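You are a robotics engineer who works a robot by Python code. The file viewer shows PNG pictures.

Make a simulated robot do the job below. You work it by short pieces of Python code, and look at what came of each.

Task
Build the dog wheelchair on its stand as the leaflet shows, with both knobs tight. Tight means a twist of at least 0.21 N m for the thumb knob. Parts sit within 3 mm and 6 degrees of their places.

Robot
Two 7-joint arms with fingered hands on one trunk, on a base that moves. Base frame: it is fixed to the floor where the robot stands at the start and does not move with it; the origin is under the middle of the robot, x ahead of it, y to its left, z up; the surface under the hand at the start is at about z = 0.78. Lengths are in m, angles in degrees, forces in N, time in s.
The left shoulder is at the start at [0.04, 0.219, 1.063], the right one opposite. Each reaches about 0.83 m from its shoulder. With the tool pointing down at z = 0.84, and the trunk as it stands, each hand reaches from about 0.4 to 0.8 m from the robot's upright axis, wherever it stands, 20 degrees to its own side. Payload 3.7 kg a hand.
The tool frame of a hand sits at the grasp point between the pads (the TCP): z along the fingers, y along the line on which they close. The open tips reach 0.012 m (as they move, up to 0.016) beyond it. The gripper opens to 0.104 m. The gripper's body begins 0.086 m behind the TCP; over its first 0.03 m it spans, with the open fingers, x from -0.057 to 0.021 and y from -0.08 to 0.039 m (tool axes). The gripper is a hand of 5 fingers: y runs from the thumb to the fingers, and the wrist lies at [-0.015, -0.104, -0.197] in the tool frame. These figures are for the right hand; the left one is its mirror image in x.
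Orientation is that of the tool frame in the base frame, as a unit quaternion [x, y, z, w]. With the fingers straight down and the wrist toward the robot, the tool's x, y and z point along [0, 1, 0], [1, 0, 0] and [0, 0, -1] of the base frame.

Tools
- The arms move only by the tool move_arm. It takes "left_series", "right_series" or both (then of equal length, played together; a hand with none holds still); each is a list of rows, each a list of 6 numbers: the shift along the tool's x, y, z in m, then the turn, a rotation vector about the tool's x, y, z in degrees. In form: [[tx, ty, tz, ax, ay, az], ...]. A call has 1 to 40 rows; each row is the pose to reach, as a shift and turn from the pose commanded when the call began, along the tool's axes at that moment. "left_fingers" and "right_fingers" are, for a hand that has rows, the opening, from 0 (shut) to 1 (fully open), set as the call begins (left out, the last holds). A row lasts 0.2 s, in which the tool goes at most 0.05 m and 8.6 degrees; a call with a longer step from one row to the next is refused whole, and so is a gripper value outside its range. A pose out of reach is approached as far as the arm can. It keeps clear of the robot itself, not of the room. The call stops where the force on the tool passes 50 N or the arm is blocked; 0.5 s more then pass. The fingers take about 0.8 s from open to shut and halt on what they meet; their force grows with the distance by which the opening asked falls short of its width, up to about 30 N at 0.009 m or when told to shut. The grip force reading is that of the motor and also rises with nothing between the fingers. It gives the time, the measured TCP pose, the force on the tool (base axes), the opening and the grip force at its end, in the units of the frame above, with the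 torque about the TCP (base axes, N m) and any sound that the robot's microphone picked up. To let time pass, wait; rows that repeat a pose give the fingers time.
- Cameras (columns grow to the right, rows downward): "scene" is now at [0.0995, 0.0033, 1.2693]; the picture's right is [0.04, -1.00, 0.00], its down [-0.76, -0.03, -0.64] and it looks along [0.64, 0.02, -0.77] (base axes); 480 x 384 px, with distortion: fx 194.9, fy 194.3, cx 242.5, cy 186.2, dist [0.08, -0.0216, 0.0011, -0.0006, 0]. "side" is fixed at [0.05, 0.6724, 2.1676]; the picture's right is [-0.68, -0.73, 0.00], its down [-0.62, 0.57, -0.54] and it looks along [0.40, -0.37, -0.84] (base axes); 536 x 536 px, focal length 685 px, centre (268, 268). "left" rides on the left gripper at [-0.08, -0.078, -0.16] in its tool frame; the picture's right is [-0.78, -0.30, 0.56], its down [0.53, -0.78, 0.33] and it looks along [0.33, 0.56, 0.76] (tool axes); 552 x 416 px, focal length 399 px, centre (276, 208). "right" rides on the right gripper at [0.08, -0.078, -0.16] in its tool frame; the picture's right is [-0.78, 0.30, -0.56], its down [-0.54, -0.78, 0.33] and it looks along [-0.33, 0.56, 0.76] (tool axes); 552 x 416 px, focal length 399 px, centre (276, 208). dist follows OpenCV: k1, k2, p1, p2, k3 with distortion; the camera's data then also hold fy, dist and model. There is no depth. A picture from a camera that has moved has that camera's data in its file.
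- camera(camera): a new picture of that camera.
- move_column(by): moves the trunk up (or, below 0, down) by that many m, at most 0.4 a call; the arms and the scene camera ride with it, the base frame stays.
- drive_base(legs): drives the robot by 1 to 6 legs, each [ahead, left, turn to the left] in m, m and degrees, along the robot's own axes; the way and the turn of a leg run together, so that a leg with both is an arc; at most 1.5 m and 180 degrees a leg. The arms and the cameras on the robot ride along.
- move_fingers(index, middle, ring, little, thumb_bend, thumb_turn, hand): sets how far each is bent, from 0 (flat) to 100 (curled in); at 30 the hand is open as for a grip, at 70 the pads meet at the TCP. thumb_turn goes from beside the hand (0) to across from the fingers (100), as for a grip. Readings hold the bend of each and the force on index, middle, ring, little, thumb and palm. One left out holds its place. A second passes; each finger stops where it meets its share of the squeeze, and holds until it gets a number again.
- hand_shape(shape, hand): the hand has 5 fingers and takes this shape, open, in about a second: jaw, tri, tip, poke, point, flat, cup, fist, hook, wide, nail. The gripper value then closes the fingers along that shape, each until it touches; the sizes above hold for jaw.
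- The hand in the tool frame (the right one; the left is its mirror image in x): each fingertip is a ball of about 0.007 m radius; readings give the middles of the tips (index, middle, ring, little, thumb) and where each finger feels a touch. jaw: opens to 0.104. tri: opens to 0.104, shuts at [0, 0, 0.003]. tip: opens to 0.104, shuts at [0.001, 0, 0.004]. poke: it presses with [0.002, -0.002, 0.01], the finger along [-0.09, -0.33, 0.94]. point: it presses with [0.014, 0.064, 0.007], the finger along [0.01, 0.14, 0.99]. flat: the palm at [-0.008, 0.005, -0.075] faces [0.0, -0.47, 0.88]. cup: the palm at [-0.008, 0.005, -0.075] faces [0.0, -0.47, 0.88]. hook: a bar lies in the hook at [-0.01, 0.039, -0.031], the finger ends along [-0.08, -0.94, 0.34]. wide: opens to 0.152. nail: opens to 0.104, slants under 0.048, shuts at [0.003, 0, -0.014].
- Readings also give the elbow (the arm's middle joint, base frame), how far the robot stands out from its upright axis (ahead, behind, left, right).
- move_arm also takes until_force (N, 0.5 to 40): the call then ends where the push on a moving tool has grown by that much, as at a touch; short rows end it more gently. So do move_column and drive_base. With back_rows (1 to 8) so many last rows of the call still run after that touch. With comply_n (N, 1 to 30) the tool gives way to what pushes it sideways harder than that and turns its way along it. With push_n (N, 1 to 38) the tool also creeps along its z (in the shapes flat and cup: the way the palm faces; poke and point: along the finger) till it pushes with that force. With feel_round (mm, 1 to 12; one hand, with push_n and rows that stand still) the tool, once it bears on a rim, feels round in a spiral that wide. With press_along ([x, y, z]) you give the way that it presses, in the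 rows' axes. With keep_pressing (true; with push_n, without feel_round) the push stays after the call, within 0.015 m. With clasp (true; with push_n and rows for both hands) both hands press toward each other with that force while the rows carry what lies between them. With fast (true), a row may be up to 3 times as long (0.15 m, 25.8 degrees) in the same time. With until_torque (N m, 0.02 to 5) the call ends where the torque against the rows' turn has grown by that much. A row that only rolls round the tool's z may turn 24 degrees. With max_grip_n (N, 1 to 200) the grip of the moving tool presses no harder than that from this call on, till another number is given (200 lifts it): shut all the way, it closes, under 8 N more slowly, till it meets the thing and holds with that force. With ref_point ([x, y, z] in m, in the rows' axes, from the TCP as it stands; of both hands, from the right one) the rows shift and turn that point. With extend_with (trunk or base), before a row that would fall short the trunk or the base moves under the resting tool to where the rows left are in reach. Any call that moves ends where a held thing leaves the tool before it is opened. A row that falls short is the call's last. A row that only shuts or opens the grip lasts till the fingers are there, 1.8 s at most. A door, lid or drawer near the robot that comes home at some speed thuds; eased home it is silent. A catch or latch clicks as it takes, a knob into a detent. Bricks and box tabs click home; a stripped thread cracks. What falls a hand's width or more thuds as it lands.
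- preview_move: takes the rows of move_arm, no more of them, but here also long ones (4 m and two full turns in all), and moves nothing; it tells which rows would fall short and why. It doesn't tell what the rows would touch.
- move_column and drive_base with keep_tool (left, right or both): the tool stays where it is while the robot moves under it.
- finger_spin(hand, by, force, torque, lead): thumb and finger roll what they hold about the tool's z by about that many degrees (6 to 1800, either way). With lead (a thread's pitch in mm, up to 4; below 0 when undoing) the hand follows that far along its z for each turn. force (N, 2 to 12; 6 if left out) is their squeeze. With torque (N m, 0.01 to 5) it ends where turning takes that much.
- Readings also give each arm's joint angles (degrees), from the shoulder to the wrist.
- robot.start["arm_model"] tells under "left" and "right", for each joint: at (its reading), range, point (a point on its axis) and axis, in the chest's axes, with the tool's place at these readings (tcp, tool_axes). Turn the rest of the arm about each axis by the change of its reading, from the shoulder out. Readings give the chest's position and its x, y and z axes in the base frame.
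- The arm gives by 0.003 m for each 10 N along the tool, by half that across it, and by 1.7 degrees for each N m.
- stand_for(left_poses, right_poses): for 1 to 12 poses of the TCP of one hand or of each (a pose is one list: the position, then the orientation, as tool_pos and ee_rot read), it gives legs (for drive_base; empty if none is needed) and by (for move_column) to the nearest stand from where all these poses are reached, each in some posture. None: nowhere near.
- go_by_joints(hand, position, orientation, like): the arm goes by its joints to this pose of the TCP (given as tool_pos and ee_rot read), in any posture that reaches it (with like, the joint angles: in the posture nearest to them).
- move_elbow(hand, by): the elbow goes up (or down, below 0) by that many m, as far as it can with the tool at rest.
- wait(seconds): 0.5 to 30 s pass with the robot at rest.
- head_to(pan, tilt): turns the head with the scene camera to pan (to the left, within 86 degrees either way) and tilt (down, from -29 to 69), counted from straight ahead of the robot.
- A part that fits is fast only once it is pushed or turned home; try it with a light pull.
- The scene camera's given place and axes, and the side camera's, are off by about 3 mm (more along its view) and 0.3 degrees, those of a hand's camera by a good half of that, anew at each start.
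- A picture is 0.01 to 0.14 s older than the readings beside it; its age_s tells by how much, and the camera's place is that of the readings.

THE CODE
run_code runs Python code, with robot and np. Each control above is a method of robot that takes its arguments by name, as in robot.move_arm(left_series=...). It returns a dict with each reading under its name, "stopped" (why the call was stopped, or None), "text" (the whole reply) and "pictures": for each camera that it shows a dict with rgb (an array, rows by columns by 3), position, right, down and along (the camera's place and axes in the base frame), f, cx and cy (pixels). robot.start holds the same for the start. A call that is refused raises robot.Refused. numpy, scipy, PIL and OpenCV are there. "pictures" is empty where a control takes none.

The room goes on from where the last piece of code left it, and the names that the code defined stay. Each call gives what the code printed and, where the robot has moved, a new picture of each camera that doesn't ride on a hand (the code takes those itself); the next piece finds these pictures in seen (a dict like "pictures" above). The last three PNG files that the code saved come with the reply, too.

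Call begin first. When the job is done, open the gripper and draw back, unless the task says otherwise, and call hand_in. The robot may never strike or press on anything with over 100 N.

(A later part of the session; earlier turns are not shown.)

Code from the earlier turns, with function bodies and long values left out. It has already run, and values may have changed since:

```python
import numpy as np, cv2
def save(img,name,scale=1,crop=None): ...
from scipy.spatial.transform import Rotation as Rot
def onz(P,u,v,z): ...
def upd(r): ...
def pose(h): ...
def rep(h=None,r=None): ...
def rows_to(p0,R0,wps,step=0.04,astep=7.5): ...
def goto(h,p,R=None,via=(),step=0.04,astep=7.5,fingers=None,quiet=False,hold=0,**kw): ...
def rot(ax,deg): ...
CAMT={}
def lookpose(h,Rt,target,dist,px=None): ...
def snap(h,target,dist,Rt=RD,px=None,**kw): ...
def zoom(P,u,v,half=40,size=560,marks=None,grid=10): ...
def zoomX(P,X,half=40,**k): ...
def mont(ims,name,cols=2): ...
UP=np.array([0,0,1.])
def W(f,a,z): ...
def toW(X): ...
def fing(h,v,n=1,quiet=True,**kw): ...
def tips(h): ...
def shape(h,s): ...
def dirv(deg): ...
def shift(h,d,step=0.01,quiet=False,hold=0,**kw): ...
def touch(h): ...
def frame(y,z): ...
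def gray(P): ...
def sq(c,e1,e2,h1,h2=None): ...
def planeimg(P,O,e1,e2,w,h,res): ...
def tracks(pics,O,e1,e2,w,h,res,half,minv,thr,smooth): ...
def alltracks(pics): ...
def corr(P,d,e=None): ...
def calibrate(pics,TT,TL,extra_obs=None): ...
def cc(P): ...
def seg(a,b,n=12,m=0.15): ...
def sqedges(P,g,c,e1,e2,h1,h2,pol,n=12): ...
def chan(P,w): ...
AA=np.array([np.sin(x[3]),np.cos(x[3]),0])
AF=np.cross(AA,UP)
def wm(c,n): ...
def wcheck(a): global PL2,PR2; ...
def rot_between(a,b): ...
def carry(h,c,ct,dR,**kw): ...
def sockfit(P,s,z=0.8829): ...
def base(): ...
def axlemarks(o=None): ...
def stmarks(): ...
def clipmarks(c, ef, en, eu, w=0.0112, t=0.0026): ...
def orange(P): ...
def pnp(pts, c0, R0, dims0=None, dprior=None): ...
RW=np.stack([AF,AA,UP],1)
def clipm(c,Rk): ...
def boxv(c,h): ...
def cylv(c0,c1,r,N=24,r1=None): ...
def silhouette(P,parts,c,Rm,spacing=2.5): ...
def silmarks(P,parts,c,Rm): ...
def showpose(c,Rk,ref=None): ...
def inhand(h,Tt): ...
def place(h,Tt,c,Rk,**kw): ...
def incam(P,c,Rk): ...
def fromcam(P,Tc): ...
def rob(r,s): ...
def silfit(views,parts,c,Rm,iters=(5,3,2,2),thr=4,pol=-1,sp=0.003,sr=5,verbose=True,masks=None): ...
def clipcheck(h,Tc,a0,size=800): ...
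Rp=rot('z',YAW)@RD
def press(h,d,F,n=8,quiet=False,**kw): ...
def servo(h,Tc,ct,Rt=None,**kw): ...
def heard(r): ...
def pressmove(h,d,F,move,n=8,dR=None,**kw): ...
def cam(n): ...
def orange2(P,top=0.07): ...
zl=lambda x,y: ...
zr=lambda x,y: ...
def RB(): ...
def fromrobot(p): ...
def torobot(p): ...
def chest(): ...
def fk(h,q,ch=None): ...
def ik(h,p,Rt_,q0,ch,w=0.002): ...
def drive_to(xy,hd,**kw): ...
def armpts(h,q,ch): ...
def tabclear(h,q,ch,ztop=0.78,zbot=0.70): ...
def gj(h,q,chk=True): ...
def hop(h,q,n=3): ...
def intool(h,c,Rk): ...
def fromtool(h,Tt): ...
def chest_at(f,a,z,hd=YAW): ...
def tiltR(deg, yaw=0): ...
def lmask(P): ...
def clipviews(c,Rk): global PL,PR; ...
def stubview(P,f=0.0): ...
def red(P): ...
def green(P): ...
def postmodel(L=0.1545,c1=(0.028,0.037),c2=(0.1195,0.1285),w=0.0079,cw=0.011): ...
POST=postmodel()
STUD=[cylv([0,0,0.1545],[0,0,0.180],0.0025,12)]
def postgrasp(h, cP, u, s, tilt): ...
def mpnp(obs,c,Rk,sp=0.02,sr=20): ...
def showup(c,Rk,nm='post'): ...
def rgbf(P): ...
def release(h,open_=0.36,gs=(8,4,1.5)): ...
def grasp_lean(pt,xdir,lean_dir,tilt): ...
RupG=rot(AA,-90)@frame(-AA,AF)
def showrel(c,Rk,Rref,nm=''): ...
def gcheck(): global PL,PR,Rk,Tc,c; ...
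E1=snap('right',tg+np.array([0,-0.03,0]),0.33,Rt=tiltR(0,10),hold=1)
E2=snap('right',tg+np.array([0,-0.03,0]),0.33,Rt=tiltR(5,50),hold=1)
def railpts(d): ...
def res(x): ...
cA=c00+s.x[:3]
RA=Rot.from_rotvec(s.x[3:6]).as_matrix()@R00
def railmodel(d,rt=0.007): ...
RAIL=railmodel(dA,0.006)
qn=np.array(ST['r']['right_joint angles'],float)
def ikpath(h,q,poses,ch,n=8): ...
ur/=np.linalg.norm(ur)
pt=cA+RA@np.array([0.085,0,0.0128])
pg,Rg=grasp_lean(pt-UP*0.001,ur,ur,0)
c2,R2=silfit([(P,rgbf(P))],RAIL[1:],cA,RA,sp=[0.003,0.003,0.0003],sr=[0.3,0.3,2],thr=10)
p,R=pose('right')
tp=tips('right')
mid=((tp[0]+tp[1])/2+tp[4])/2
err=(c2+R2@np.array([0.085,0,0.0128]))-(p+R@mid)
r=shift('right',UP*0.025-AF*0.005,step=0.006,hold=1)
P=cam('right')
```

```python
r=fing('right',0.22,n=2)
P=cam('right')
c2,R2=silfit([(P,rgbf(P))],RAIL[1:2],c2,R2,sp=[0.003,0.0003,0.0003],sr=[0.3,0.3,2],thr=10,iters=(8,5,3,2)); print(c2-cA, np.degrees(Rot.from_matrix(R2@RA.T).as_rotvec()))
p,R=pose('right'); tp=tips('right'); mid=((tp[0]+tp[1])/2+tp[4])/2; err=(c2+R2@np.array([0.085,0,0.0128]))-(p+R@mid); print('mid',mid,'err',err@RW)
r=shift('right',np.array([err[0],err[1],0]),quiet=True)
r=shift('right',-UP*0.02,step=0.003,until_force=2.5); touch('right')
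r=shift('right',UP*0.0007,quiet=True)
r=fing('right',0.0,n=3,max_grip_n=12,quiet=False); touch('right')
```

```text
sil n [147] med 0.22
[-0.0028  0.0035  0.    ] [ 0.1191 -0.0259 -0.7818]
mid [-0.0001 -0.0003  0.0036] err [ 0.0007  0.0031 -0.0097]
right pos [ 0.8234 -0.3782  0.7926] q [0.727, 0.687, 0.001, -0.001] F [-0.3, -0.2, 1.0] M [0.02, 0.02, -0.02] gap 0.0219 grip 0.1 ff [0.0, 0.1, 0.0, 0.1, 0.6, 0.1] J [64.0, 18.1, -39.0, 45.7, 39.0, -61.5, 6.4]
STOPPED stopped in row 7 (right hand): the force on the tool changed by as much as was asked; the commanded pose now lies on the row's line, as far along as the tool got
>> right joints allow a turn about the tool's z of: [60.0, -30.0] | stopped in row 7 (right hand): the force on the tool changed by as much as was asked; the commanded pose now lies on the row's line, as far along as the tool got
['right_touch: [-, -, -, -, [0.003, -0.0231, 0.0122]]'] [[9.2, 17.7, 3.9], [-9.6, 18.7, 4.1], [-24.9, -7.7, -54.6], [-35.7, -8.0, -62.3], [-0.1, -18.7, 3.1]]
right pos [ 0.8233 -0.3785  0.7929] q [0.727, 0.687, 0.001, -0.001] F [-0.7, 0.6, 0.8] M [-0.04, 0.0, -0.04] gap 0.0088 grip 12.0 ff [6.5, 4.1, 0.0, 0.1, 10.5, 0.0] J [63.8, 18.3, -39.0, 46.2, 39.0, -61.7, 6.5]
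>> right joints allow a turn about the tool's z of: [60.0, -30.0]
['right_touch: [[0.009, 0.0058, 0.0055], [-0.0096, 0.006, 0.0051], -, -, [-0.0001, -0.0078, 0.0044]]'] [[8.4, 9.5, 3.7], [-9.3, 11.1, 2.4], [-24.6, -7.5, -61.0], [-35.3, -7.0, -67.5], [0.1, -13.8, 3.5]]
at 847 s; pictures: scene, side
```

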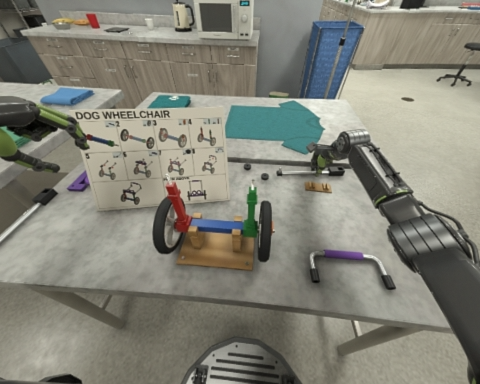

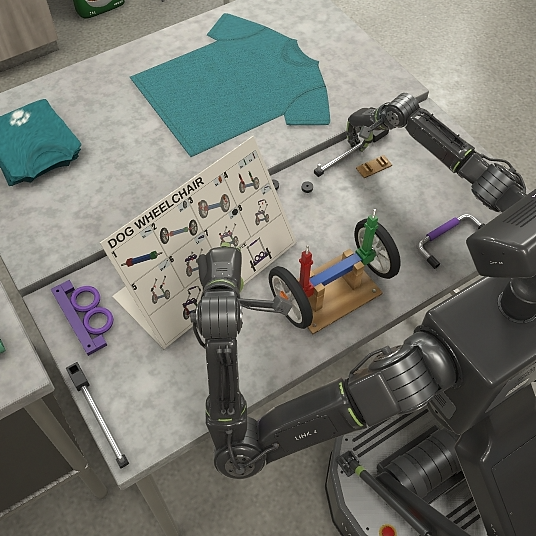

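```python
print('holder',[toW(onz(E2,u_/2,v_/2,0.783)).round(3) for u_,v_ in [(42,340),(168,327),(245,562),(120,598)]])
p,R=pose('right')
r=goto('right',p-AF*0.017+UP*0.001,rot('z',-7)@R,step=0.004,astep=2,until_force=6,hold=1); touch('right')
r=fing('right',0.28,n=2)
r=shift('right',UP*0.06,step=0.02,quiet=True)
E3=snap('right',W(0.318,-0.36,0.79),0.30,Rt=tiltR(10,20),hold=1); save(E3,'a.png',2)
```

```text
holder [array([ 0.237, -0.275,  0.783]), array([ 0.276, -0.278,  0.783]), array([ 0.27 , -0.368,  0.783]), array([ 0.23 , -0.365,  0.783])]
right pos [ 0.8049 -0.3747  0.7941] q [0.767, 0.642, 0.0, 0.001] F [1.0, 0.4, 0.4] M [0.02, -0.05, 0.0] gap 0.0088 grip 12.6 ff [5.9, 4.4, 0.0, 0.0, 10.1, 0.0] J [60.1, 20.7, -39.5, 56.3, 32.9, -66.6, 19.3]
>> right joints allow a turn about the tool's z of: [60.0, -40.0]
['right_touch: [[0.0096, 0.0053, 0.0055], [-0.0092, 0.0058, 0.0056], -, -, [0.0009, -0.0081, 0.004]]'] [[8.4, 9.5, 3.7], [-9.3, 11.1, 3.2], [-24.9, -5.5, -66.5], [-36.6, -5.9, -71.1], [0.1, -13.8, 3.5]]
right pos [ 0.7239 -0.4913  0.8732] q [0.643, 0.761, 0.068, 0.056] F [0.3, -0.2, -0.2] M [-0.02, -0.01, -0.03] gap 0.0273 grip 0.1 ff [0.0, 0.0, 0.0, 0.1, 0.0, 0.1] J [50.9, 43.8, -24.3, 74.6, 61.6, -66.7, -13.2]
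>> right joints allow a turn about the tool's z of: [140.0, -50.0]
at 853 s; pictures: scene, side, a.png
```

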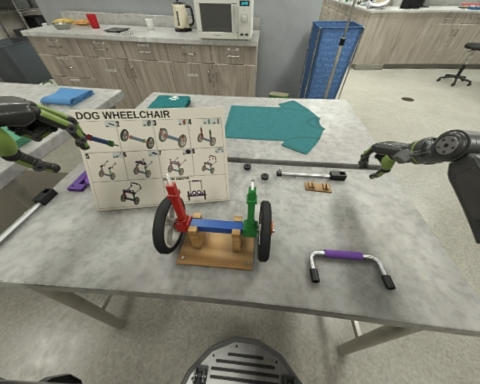

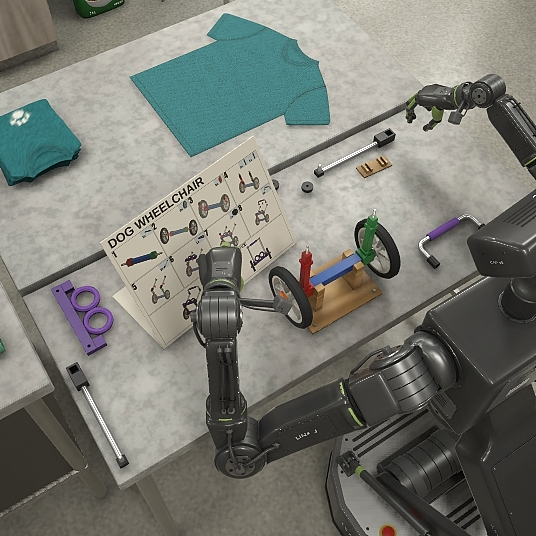

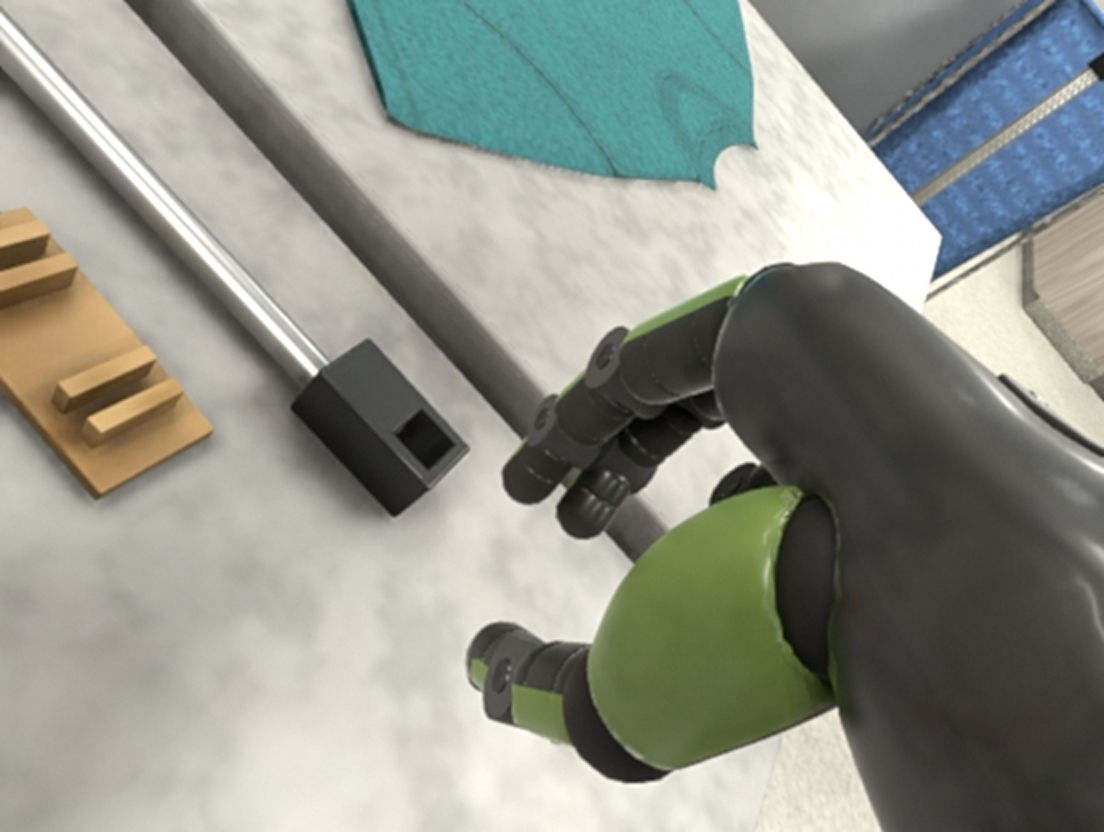

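```python
def railmodel(xb=0.0129,xf=0.0393,wb=0.0126,hb=0.0258,Lp=0.2295,le=0.0093,zt=0.0065,he=0.0128,zp_=0.035):
    return [boxv([(xf-xb)/2,0,hb/2],[(xf+xb)/2,wb,hb/2]),cylv([xf,0,zt],[Lp-le,0,zt],0.006,16),boxv([Lp,0,he/2],[le,le,he/2]),cylv([Lp,0,he],[Lp,0,zp_-0.001],0.005,12)]
RAIL=railmodel()
def railR(deg): u_=rot('z',deg)@AF; return np.stack([u_,np.cross(UP,u_),UP],1)
def flat(c,R): return toW(c).round(4),round(float(np.degrees(np.arctan2(R[:,0]@AA,R[:,0]@AF))),2),R[2,:2].round(3)
cE,RE=silfit([(E1,rgbf(E1)),(E2,rgbf(E2))],RAIL,W(0.3461,-0.4135,0.781),railR(96.8),sp=0.003,sr=2,thr=10); print(flat(cE,RE))
cA,RA=silfit([(E3,rgbf(E3))],RAIL,W(0.318,-0.412,0.7805),railR(89.5),sp=[0.005,0.005,0.0005],sr=[0.3,0.3,3],thr=10,iters=(10,6,3,2)); print(flat(cA,RA))
mont([zoomX(E2,cE+RE[:,0]*0.11,180,size=700,marks=silmarks(E2,RAIL,cE,RE),grid=50),zoomX(E3,cA+RA[:,0]*0.04,120,size=700,marks=silmarks(E3,RAIL,cA,RA),grid=50)],'a.png')
ur=RA[:,0]*[1,1,0]; ur/=np.linalg.norm(ur)
pt=cA+ur*0.024; pt[2]=0.794
pg,Rg=grasp_lean(pt,ur,ur,0)
us=railR(40)[:,0]; ps,Rs_=grasp_lean(W(0.08,-0.33,0.794)+us*0.024,us,us,0)
p0,R0=pose('right')
print(robot.preview_move(right_series=rows_to(p0,R0,[(pg+UP*0.05,Rg),(pg,Rg),(pg+UP*0.06,Rg),(ps+UP*0.06,Rs_),(ps,Rs_)],0.04,7))['text'][:300])
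```

```text
sil n [269, 149] med 0.34
(array([ 0.3458, -0.413 ,  0.7828]), 96.51, array([-0.004, -0.023]))
sil n [173] med 0.52
(array([ 0.3122, -0.4128,  0.7807]), 87.84, array([0.001, 0.   ]))
every row is in reach
right fingertips at the last pose, as now bent (base frame): [[0.612, -0.341, 0.793], [0.596, -0.35, 0.793], [0.569, -0.333, 0.853], [0.558, -0.337, 0.859], [0.583, -0.308, 0.794]]
at 853 s; pictures: scene, side, a.png
```

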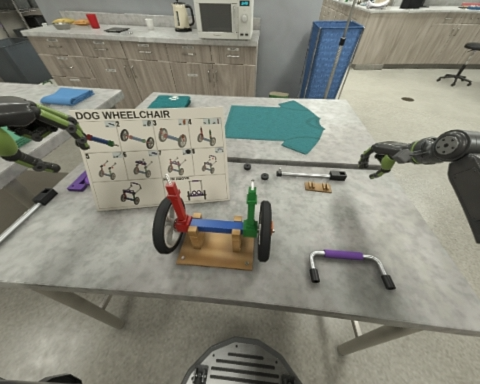

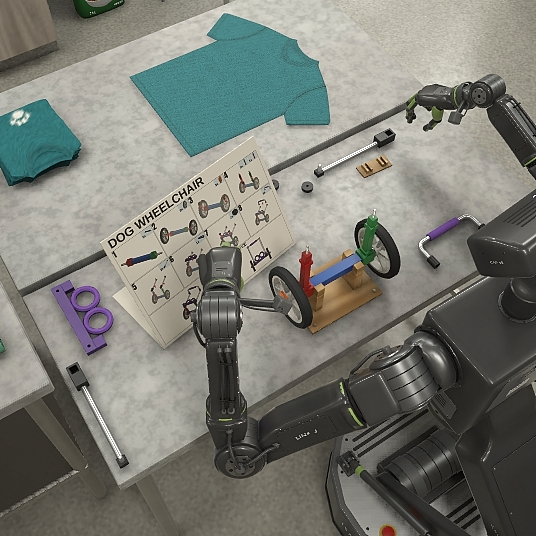

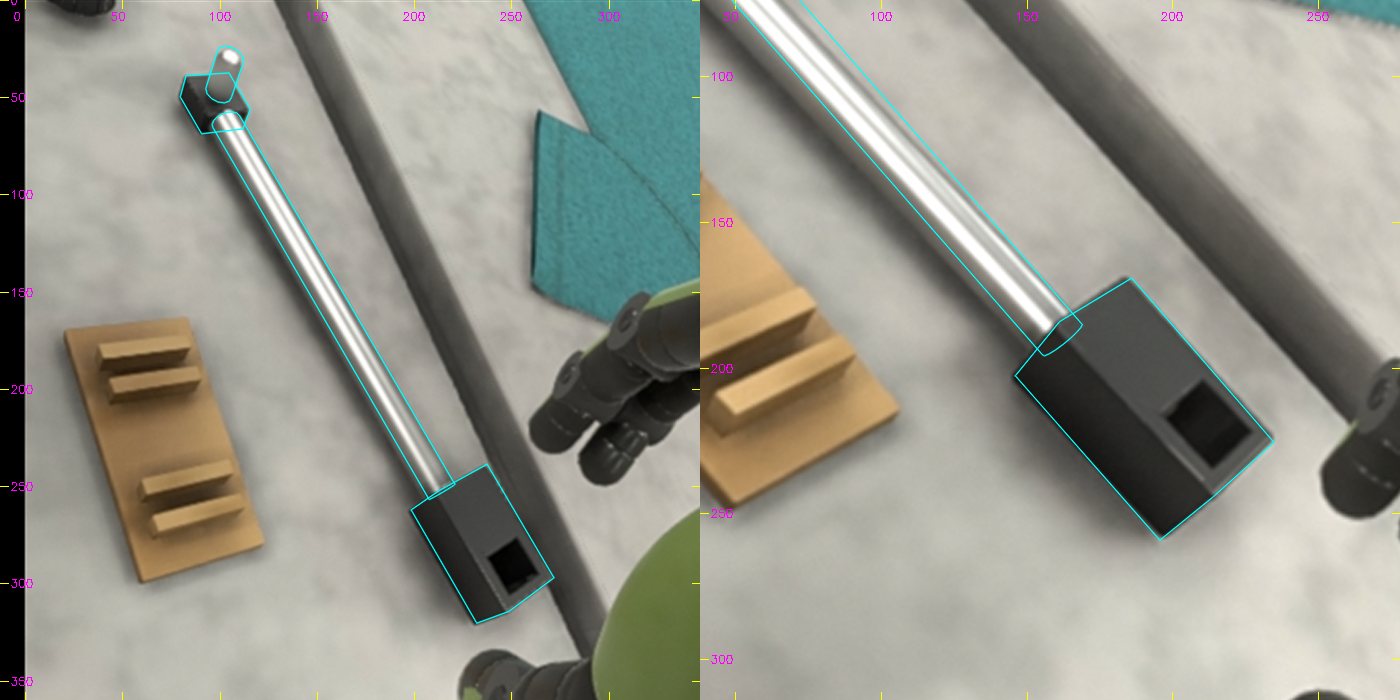

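```python
r=fing('right',0.37)
r=goto('right',pg+UP*0.035,Rg,via=[(pg+UP*0.07,Rg)],step=0.025,astep=6,quiet=True)
r=shift('right',pg-pose('right')[0],step=0.006,until_force=3,hold=1); touch('right')
r=fing('right',0.0,n=3,max_grip_n=20,quiet=False); touch('right')
r=shift('right',UP*0.025,step=0.005,hold=1); touch('right')
P=cam('right')
c3,R3=silfit([(P,rgbf(P))],RAIL,cA+UP*0.024,RA,sp=0.003,sr=3,thr=10,iters=(10,6,3,2)); print(flat(c3,R3))
save(zoom(P,210,208,210,size=900,marks=silmarks(P,RAIL,c3,R3),grid=50),'a.png')
```

```text
right pos [ 0.7943 -0.4357  0.7983] q [0.779, 0.627, 0.0, 0.001] F [-0.6, -0.5, -0.1] M [0.01, -0.03, -0.01] gap 0.0355 grip 0.1 ff [0.1, 0.0, 0.0, 0.0, 0.0, 0.0] J [60.1, 25.9, -37.2, 55.1, 36.1, -65.5, 15.1]
>> right joints allow a turn about the tool's z of: [60.0, -40.0]
[] [[9.2, 25.6, 3.8], [-9.4, 26.0, 3.4], [-24.7, -6.5, -56.5], [-36.1, -9.4, -61.5], [-1.1, -26.9, 2.1]]
right pos [ 0.7942 -0.4358  0.7981] q [0.779, 0.627, 0.0, 0.001] F [0.2, -0.2, 0.6] M [0.0, 0.01, -0.01] gap 0.0204 grip 19.7 ff [10.5, 8.5, 0.0, 0.1, 19.0, 0.0] J [60.0, 25.9, -37.2, 55.1, 36.2, -65.5, 15.1]
>> right joints allow a turn about the tool's z of: [60.0, -40.0]
['right_touch: [[0.009, 0.0135, 0.0035], [-0.0089, 0.0134, 0.0032], -, -, [-0.0002, -0.0132, 0.0026]]'] [[9.0, 16.7, 4.1], [-8.8, 19.1, 2.9], [-24.9, -7.3, -62.9], [-36.2, -8.1, -68.0], [-0.4, -19.8, 2.7]]
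right pos [ 0.793  -0.4381  0.8226] q [0.779, 0.627, 0.0, 0.001] F [0.4, 0.6, -0.7] M [-0.07, -0.02, -0.01] gap 0.0201 grip 19.8 ff [10.1, 8.7, 0.0, 0.0, 18.9, 0.0] J [61.7, 26.4, -36.7, 56.9, 36.5, -68.6, 15.3]
>> right joints allow a turn about the tool's z of: [70.0, -40.0]
['right_touch: [[0.0095, 0.013, 0.0042], [-0.0093, 0.014, 0.0028], -, -, [-0.0001, -0.0139, 0.0039]]'] [[9.0, 16.7, 4.1], [-8.8, 19.1, 3.4], [-25.1, -4.8, -64.6], [-36.7, -6.2, -70.2], [-0.4, -19.8, 2.7]]
sil n [215] med 0.21
(array([ 0.317 , -0.4196,  0.7975]), 83.05, array([-0.35 ,  0.314]))
at 860 s; pictures: scene, side, a.png
```

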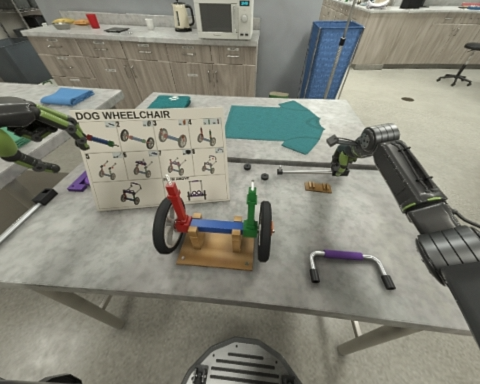

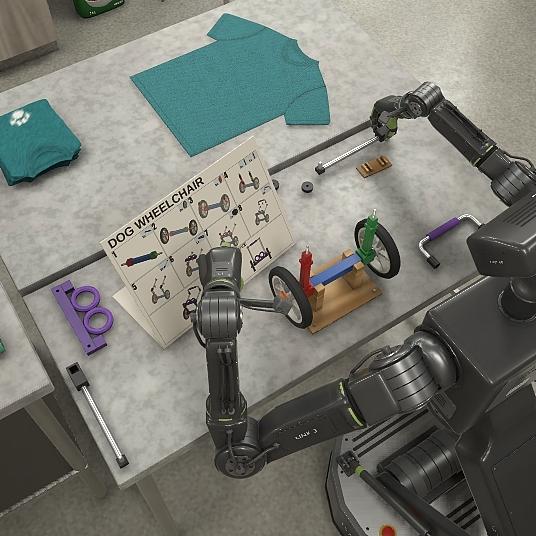

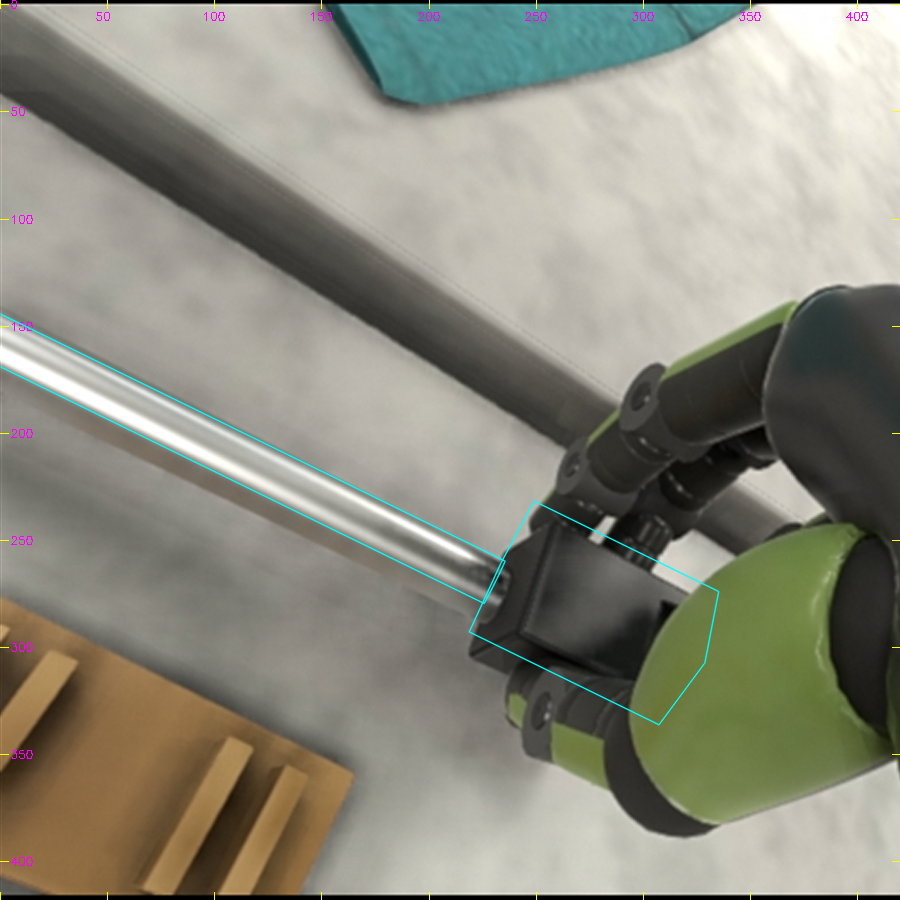

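```python
p,R=pose('right')
r=goto('right',ps+UP*0.05,Rs_,via=[(p+UP*0.05,R),(ps+UP*0.075,Rs_)],step=0.015,astep=4,hold=1); touch('right')
P=cam('right'); save(P,'a.png',1.5)
```

```text
right pos [ 0.5941 -0.3256  0.8479] q [0.966, 0.257, -0.001, 0.001] F [0.4, -0.1, -0.8] M [0.0, 0.02, -0.02] gap 0.0201 grip 19.6 ff [11.0, 8.7, 0.0, 0.0, 19.8, 0.0] J [80.0, 42.0, -84.0, 113.7, 49.7, -110.3, 114.7]
>> right joints allow a turn about the tool's z of: [60.0, -270.0]
['right_touch: [[0.009, 0.0134, 0.0039], [-0.0092, 0.0142, 0.003], -, -, [0.0005, -0.0136, 0.0029]]'] [[8.7, 18.0, 4.3], [-8.6, 18.0, 4.2], [-25.2, -4.3, -65.6], [-36.7, -5.3, -70.6], [1.1, -18.8, 3.2]]
at 865 s; pictures: scene, side, a.png
```

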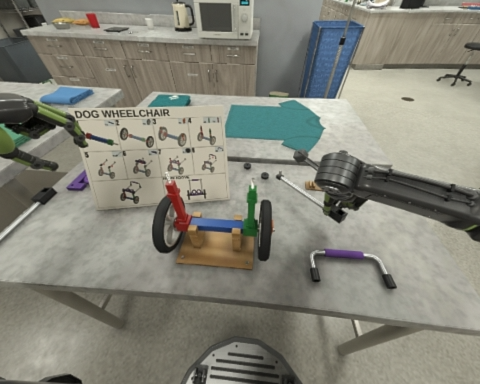

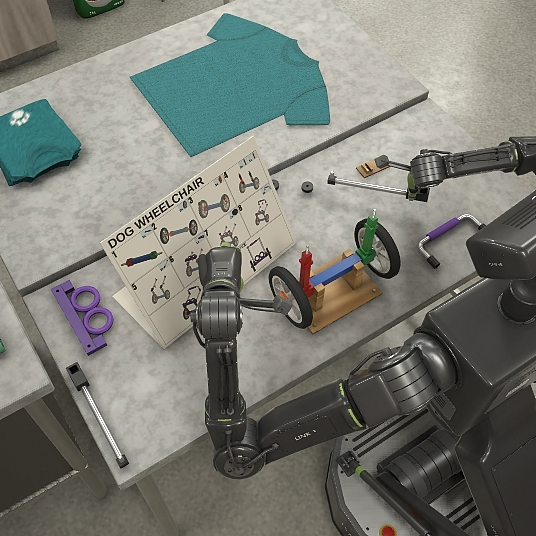

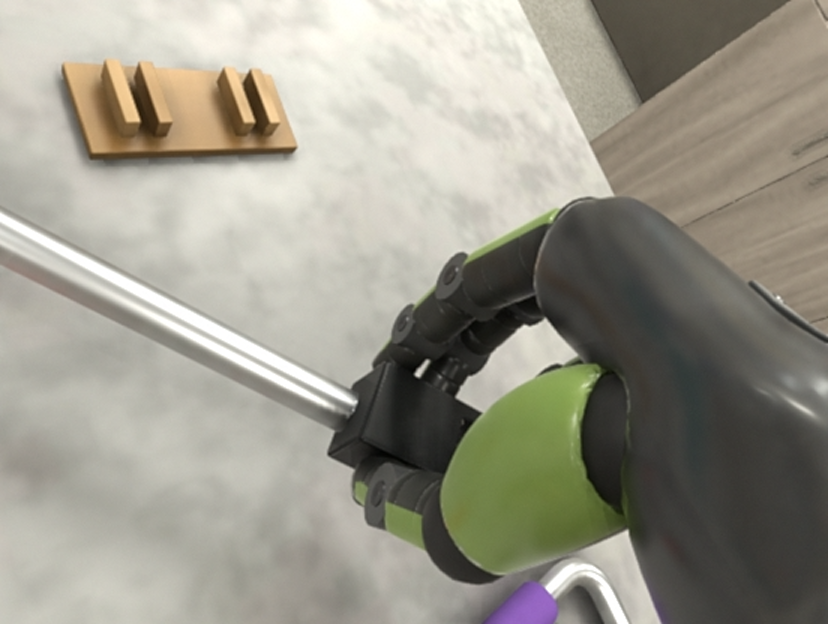

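```python
r=shift('right',-UP*0.035,step=0.012,quiet=True)
r=shift('right',-UP*0.02,step=0.003,until_force=3); print(pose('right')[0][2]-ps[2])
r=fing('right',0,n=2,max_grip_n=4); r=fing('right',0.42,n=2); print(heard(r))
r=shift('right',UP*0.09,step=0.02,quiet=True,max_grip_n=200)
Rb_=frame(np.cross(-UP,-us),-UP)
pb=W(0.08,-0.33,0.794)+us*0.012
r=goto('right',pb+UP*0.12,rot('z',40)@Rp,via=[(pb+UP*0.12,Rp)],step=0.03,astep=7); E4=cam('right')
r=goto('right',pb+UP*0.06,Rb_,step=0.03,astep=7,hold=1); E5=cam('right')
cA,RA=silfit([(E4,rgbf(E4)),(E5,rgbf(E5))],RAIL,W(0.08,-0.33,0.7805),railR(40),sp=[0.005,0.005,0.001],sr=[0.3,0.3,3],thr=10,iters=(10,6,3,2)); print(flat(cA,RA))
mont([zoom(A,210,208,210,size=700,marks=silmarks(A,RAIL,cA,RA),grid=50) for A in (E4,E5)],'a.png')
```

```text
right pos [ 0.5947 -0.3245  0.7988] q [0.966, 0.257, 0.0, 0.001] F [0.7, -1.0, 0.6] M [-0.02, -0.04, 0.0] gap 0.0201 grip 19.3 ff [11.8, 8.1, 0.0, 0.0, 19.7, 0.0] J [77.0, 41.6, -90.4, 111.7, 45.4, -103.9, 118.2]
STOPPED stopped in row 7 (right hand): the force on the tool changed by as much as was asked; the commanded pose now lies on the row's line, as far along as the tool got
>> right joints allow a turn about the tool's z of: [60.0, -270.0] | stopped in row 7 (right hand): the force on the tool changed by as much as was asked; the commanded pose now lies on the row's line, as far along as the tool got
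0.0012999999999999678
[]
right pos [ 0.5841 -0.3336  0.9153] q [0.5, 0.866, 0.0, 0.0] F [0.4, 0.7, 0.4] M [-0.02, 0.01, -0.01] gap 0.0423 grip 0.1 ff [0.0, 0.0, 0.1, 0.0, 0.0, 0.0] J [97.7, 66.7, -93.0, 113.1, 89.6, -55.8, 8.0]
>> right joints allow a turn about the tool's z of: [160.0, -170.0]
right pos [ 0.5844 -0.3325  0.8527] q [-0.254, 0.967, 0.001, -0.001] F [0.0, -1.1, 0.5] M [0.03, 0.04, -0.02] gap 0.0423 grip 0.1 ff [0.0, 0.1, 0.0, 0.1, 0.0, 0.0] J [83.4, 43.4, -85.1, 73.1, 122.0, -95.1, -98.6]
>> right joints allow a turn about the tool's z of: [240.0, -90.0]
sil n [165, 144] med 0.54
(array([ 0.0786, -0.3301,  0.7795]), 40.58, array([-0.018, -0.001]))
at 879 s; pictures: scene, side, a.png
```

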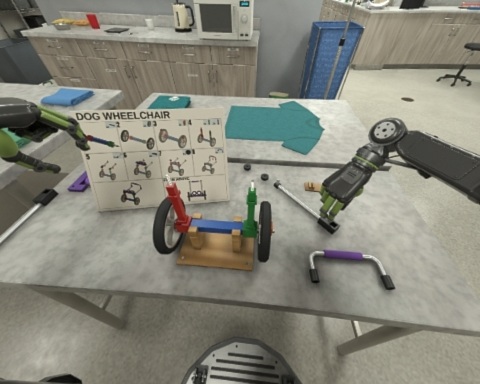

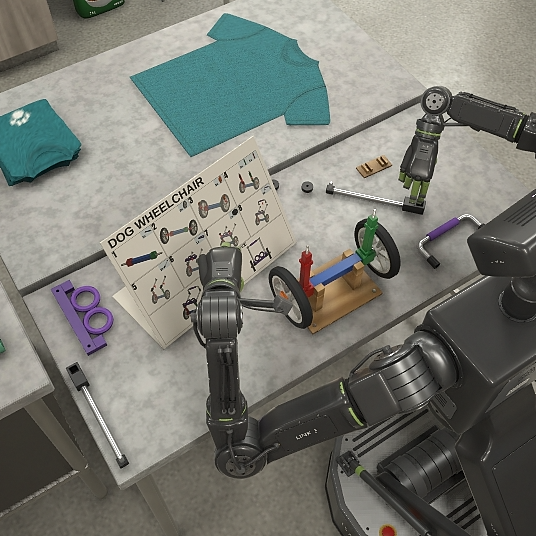

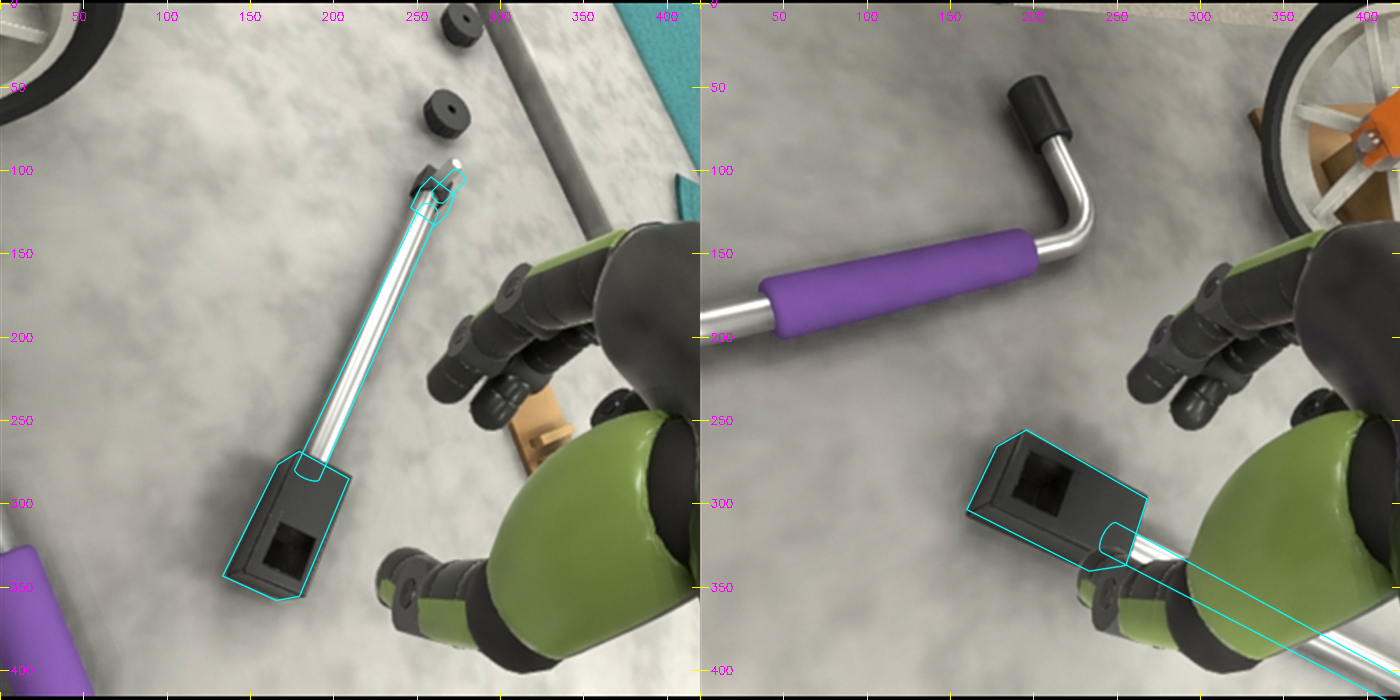

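```python
cb,Rb2=silfit([(E4,rgbf(E4)),(E5,rgbf(E5))],RAIL[:1],cA,railR(41),sp=[0.005,0.005,0.001],sr=[0.1,0.1,3],thr=10,iters=(3,2,2)); print(flat(cb,Rb2))
pe=onz(E4,274,96.5,0.815); print(toW(pe),np.linalg.norm((pe-cb)[:2]))
us=(pe-cb)*[1,1,0]; us/=np.linalg.norm(us); ang=np.degrees(np.arctan2(us@AA,us@AF)); print(ang)
pt=cb+us*0.012; pt[2]=0.795
pg,Rg=grasp_lean(pt,-us,us,0)
r=fing('right',0.38)
r=goto('right',pg+UP*0.03,Rg,step=0.02,quiet=True)
r=shift('right',pg-pose('right')[0],step=0.006,until_force=3,hold=1); touch('right')
r=fing('right',0.0,n=3,max_grip_n=24,quiet=False); touch('right')
P0=cam('right')
r=shift('right',UP*0.03,step=0.005,hold=1); touch('right')
P=cam('right')
mont([zoom(P0,270,290,60,size=700),zoom(P,270,290,60,size=700)],'a.png')
```

```text
sil n [72, 66] med 0.25
(array([ 0.0788, -0.3302,  0.78  ]), 42.24, array([-0.,  0.]))
[ 0.2509 -0.1755  0.815 ] 0.231424464305026
41.95244971785376
right pos [ 0.583  -0.3337  0.7991] q [-0.276, 0.961, 0.0, 0.0] F [0.2, -0.2, 0.1] M [-0.02, -0.01, -0.05] gap 0.0386 grip 0.0 ff [0.1, 0.1, 0.1, 0.0, 0.0, 0.0] J [78.5, 42.0, -87.2, 70.5, 119.4, -91.8, -105.1]
>> right joints allow a turn about the tool's z of: [240.0, -80.0]
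[] [[7.7, 25.9, 5.3], [-9.3, 26.4, 3.5], [-25.2, -7.3, -54.5], [-35.5, -8.4, -61.5], [0.4, -25.7, 2.8]]
right pos [ 0.5829 -0.3337  0.7991] q [-0.276, 0.961, -0.001, 0.0] F [-0.1, -0.7, 0.1] M [0.0, 0.01, -0.04] gap 0.021 grip 24.0 ff [12.1, 10.4, 0.0, 0.0, 22.7, 0.1] J [78.5, 42.0, -87.2, 70.6, 119.4, -91.8, -105.1]
>> right joints allow a turn about the tool's z of: [240.0, -80.0]
['right_touch: [[0.0097, 0.013, 0.0036], [-0.0088, 0.0136, 0.0043], -, -, [-0.0002, -0.0147, 0.0035]]'] [[9.2, 17.4, 3.4], [-9.1, 18.0, 4.5], [-24.3, -6.5, -59.9], [-34.8, -7.7, -66.7], [0.5, -19.4, 2.7]]
right pos [ 0.5835 -0.3348  0.8287] q [-0.276, 0.961, -0.001, 0.0] F [-0.3, 1.1, -1.2] M [-0.01, 0.06, 0.01] gap 0.0208 grip 23.8 ff [12.4, 10.2, 0.0, 0.0, 22.6, 0.0] J [80.9, 42.9, -85.6, 72.1, 120.2, -94.5, -102.5]
>> right joints allow a turn about the tool's z of: [240.0, -90.0]
['right_touch: [[0.0085, 0.0133, 0.0043], [-0.0094, 0.0137, 0.0036], -, -, [0.0004, -0.0142, 0.0039]]'] [[9.2, 17.4, 3.4], [-9.1, 18.0, 4.5], [-25.2, -5.4, -65.1], [-37.2, -6.2, -70.2], [0.5, -19.4, 2.7]]
at 885 s; pictures: scene, side, a.png
```

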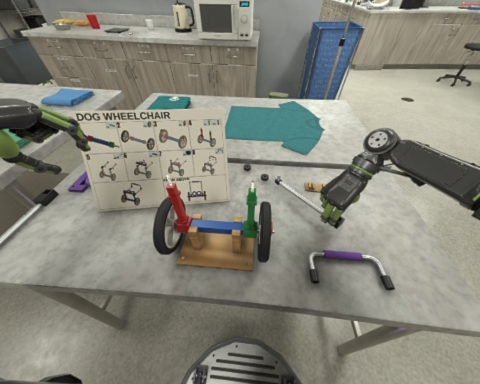

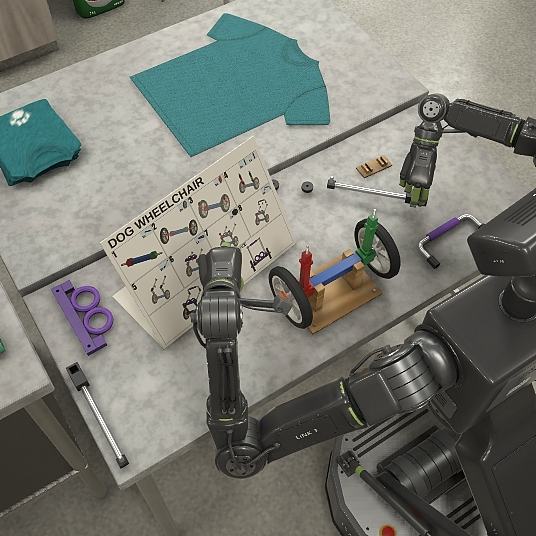

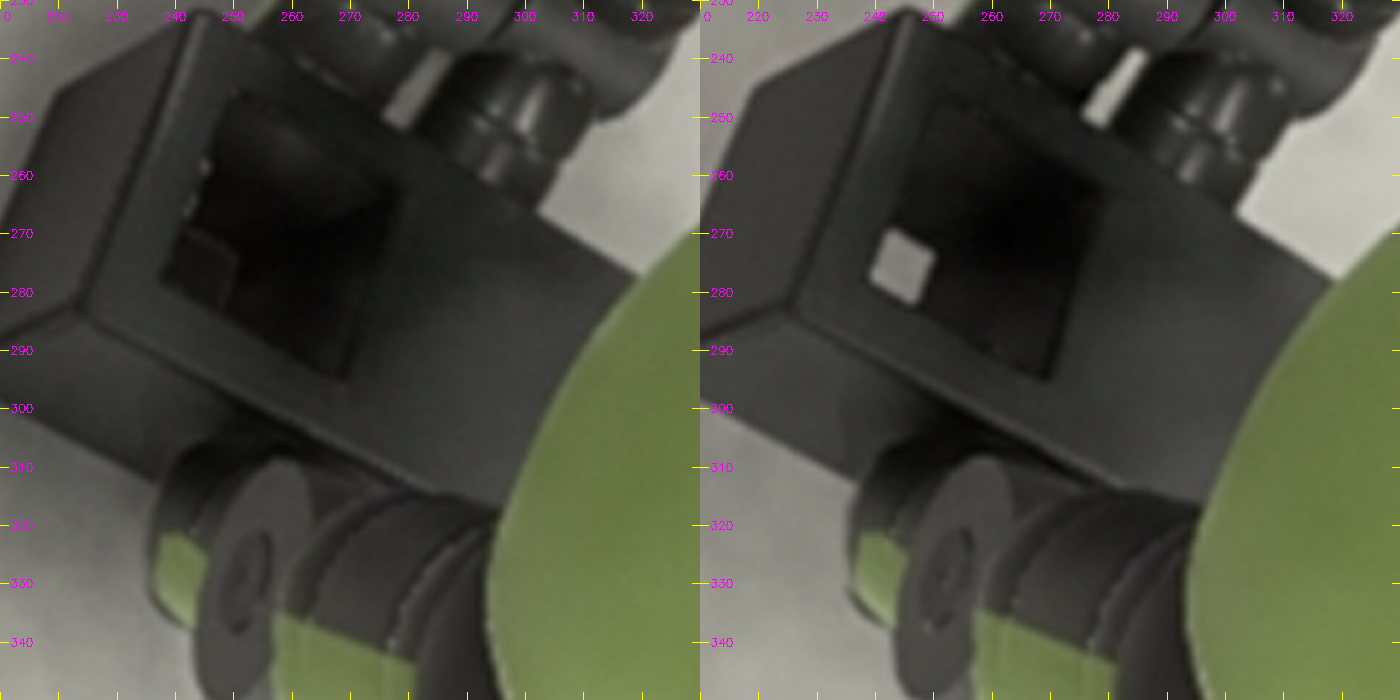

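```python
xb,xf,wb,hb,hh=0.0129,0.0393,0.0126,0.0258,0.0085
def blkobs(P,uv): return [(P,X,q) for X,q in zip([(-xb,wb,hb),(-xb,-wb,hb),(-xb,wb,0),(-hh,hh,hb),(hh,hh,hb),(hh,-hh,hb),(-hh,-hh,hb),(-xb,-wb,0)],uv) if q is not None]
c0,R0_=mpnp(blkobs(P0,[(244.5,231.5),(223,283),(219,245.5),(249.5,245),(280,262),(270,295.5),(237,278)]),cb,railR(ang),sp=[0.003,0.003,0.0005],sr=[0.2,0.2,1.0]); print(flat(c0,R0_))
Tc=incam(P0,c0,R0_); c,Rk=fromcam(P,Tc); Tp=intool('right',c,Rk); print(Tp)
p,R=pose('right')
r=goto('right',W(0.05,-0.30,0.97),rot('z',-ang)@R,via=[(p+UP*0.06,R)],step=0.02,astep=5,quiet=True)
r=upd(robot.move_column(by=0.12)); print(r['chest position'])
r=drive_to(W(-0.50,0.0,0)[:2],base()[2]); rep(); print(toW(pose('left')[0]),toW(pose('right')[0]))
```

```text
res [[0.2, 0.9], [2.1, -1.4], [0.4, 1.3], [0.1, -0.4], [-1.2, 0.3], [-1.9, -0.2], [-0.1, -0.2]]
(array([ 0.0802, -0.3329,  0.7803]), 43.19, array([0.   , 0.001]))
(array([ 0.0122, -0.0002,  0.0184]), array([[-0.9999,  0.0147,  0.0021],
       [ 0.0147,  0.9999, -0.004 ],
       [-0.0021, -0.004 , -1.    ]]))
[0.1625, -0.0304, 1.203]
base [0.0615, 0.0903, -10.0] [-0.4997  0.0021  0.    ] [0.496, 0.314, 0.568, 0.551] None
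left pos [0.501  0.3742 1.1895] q [0.893, 0.414, 0.071, 0.16] F [-0.9, -0.2, 0.3] M [-0.01, 0.0, 0.03] gap 0.0434 grip 0.1 ff [0.0, 0.0, 0.0, 0.0, 0.0, 0.1] J [27.7, 59.0, 30.1, 120.4, 90.9, -97.7, 0.0]
right pos [ 0.4534 -0.1837  1.0898] q [0.086, 0.996, 0.001, 0.002] F [0.2, -0.8, 1.0] M [0.02, 0.07, 0.02] gap 0.0207 grip 24.2 ff [12.3, 10.2, 0.1, 0.0, 22.5, 0.1] J [96.7, 59.8, -83.2, 100.5, 123.3, -76.6, -49.0]
[-0.1172  0.359   1.1895] [-0.0656 -0.1985  1.0898]
at 892 s; pictures: scene, side
```

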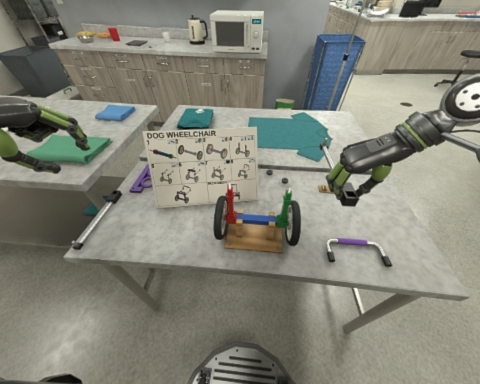

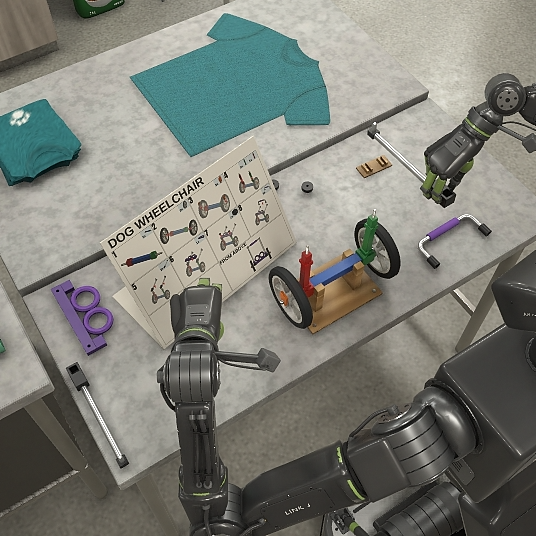

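```python
c,Rk=fromtool('right',Tp)
r=carry('right',c,W(0,-0.086,1.052),railR(0)@Rk.T,step=0.02,hold=1); print(toW(r['right_elbow']))
r=shape('left','tip'); r=fing('left',0.1)
Rl_=tiltR(42,-62); pv=lookpose('left',Rl_,W(0.05,-0.086,1.02),0.36,px=(370,150)); print(toW(pv),toW(pv+Rl_@CAMT['left'][0]),toW(pv+Rl_@np.array([0.015,-0.104,-0.197])))
p0,R0=pose('left'); print(robot.preview_move(left_series=rows_to(p0,R0,[(pv+AA*0.06+UP*0.04,Rl_),(pv,Rl_)],0.03,6))['text'][:400])
```

```text
right pos [ 0.5495 -0.0859  1.073 ] q [0.094, 0.996, 0.0, 0.0] F [-0.4, 0.2, -1.1] M [0.0, 0.02, 0.0] gap 0.0207 grip 24.0 ff [13.2, 9.5, 0.0, 0.0, 22.9, 0.0] J [94.1, 36.7, -84.4, 82.9, 117.7, -71.1, -45.1]
>> right joints allow a turn about the tool's z of: [230.0, -80.0]
[-0.191  -0.3893  1.2239]
[0.0104 0.1031 1.032 ] [-0.1371  0.2112  1.0989] [-0.0745  0.2948  1.1088]
every row is in reach
left fingertips at the last pose, as now bent (base frame): [[0.585, 0.089, 1.035], [0.581, 0.135, 1.063], [0.593, 0.148, 1.068], [0.602, 0.157, 1.071], [0.581, 0.107, 1.02]]
at 897 s; pictures: scene, side
```

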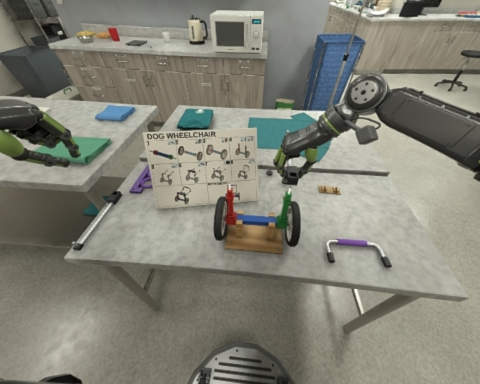

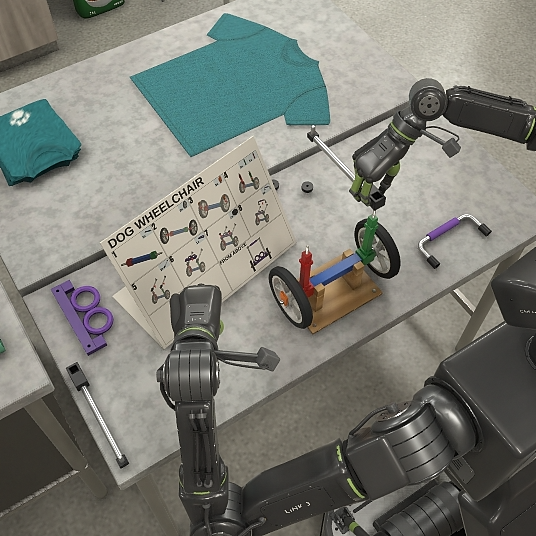

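```python
pv=W(0.0,0.125,1.085)
r=goto('left',pv,Rl_,via=[(pv+AA*0.08+UP*0.04,Rl_)],step=0.03,astep=6,hold=1)
PL=cam('left'); PR=cam('right')
c,Rk=fromcam(PR,Tc); print(flat(c,Rk))
cg=W(0.0005,-0.086,0.8553)
mont([zoomX(PR,W(0,-0.086,1.03),90,size=700,marks=silmarks(PR,RAIL,c,Rk)+silmarks(PR,POST+STUD,cg,RupG),grid=20),zoomX(PL,W(0.1,-0.086,1.04),150,size=700,marks=silmarks(PL,RAIL,c,Rk)+silmarks(PL,POST+STUD,cg,RupG),grid=50)],'a.png')
```

```text
left pos [0.5788 0.1232 1.0859] q [0.923, 0.145, 0.057, 0.352] F [-0.4, -0.5, -0.8] M [-0.03, 0.01, 0.02] gap 0.0097 grip 0.1 ff [0.0, 0.0, 0.1, 0.0, 0.0, 0.1] J [29.9, 24.7, -1.4, 109.2, 83.8, -72.2, -33.6]
>> left joints allow a turn about the tool's z of: [160.0, -100.0]
(array([-0.0001, -0.0874,  1.0542]), 0.24, array([-0.002,  0.003]))
at 901 s; pictures: scene, side, a.png
```

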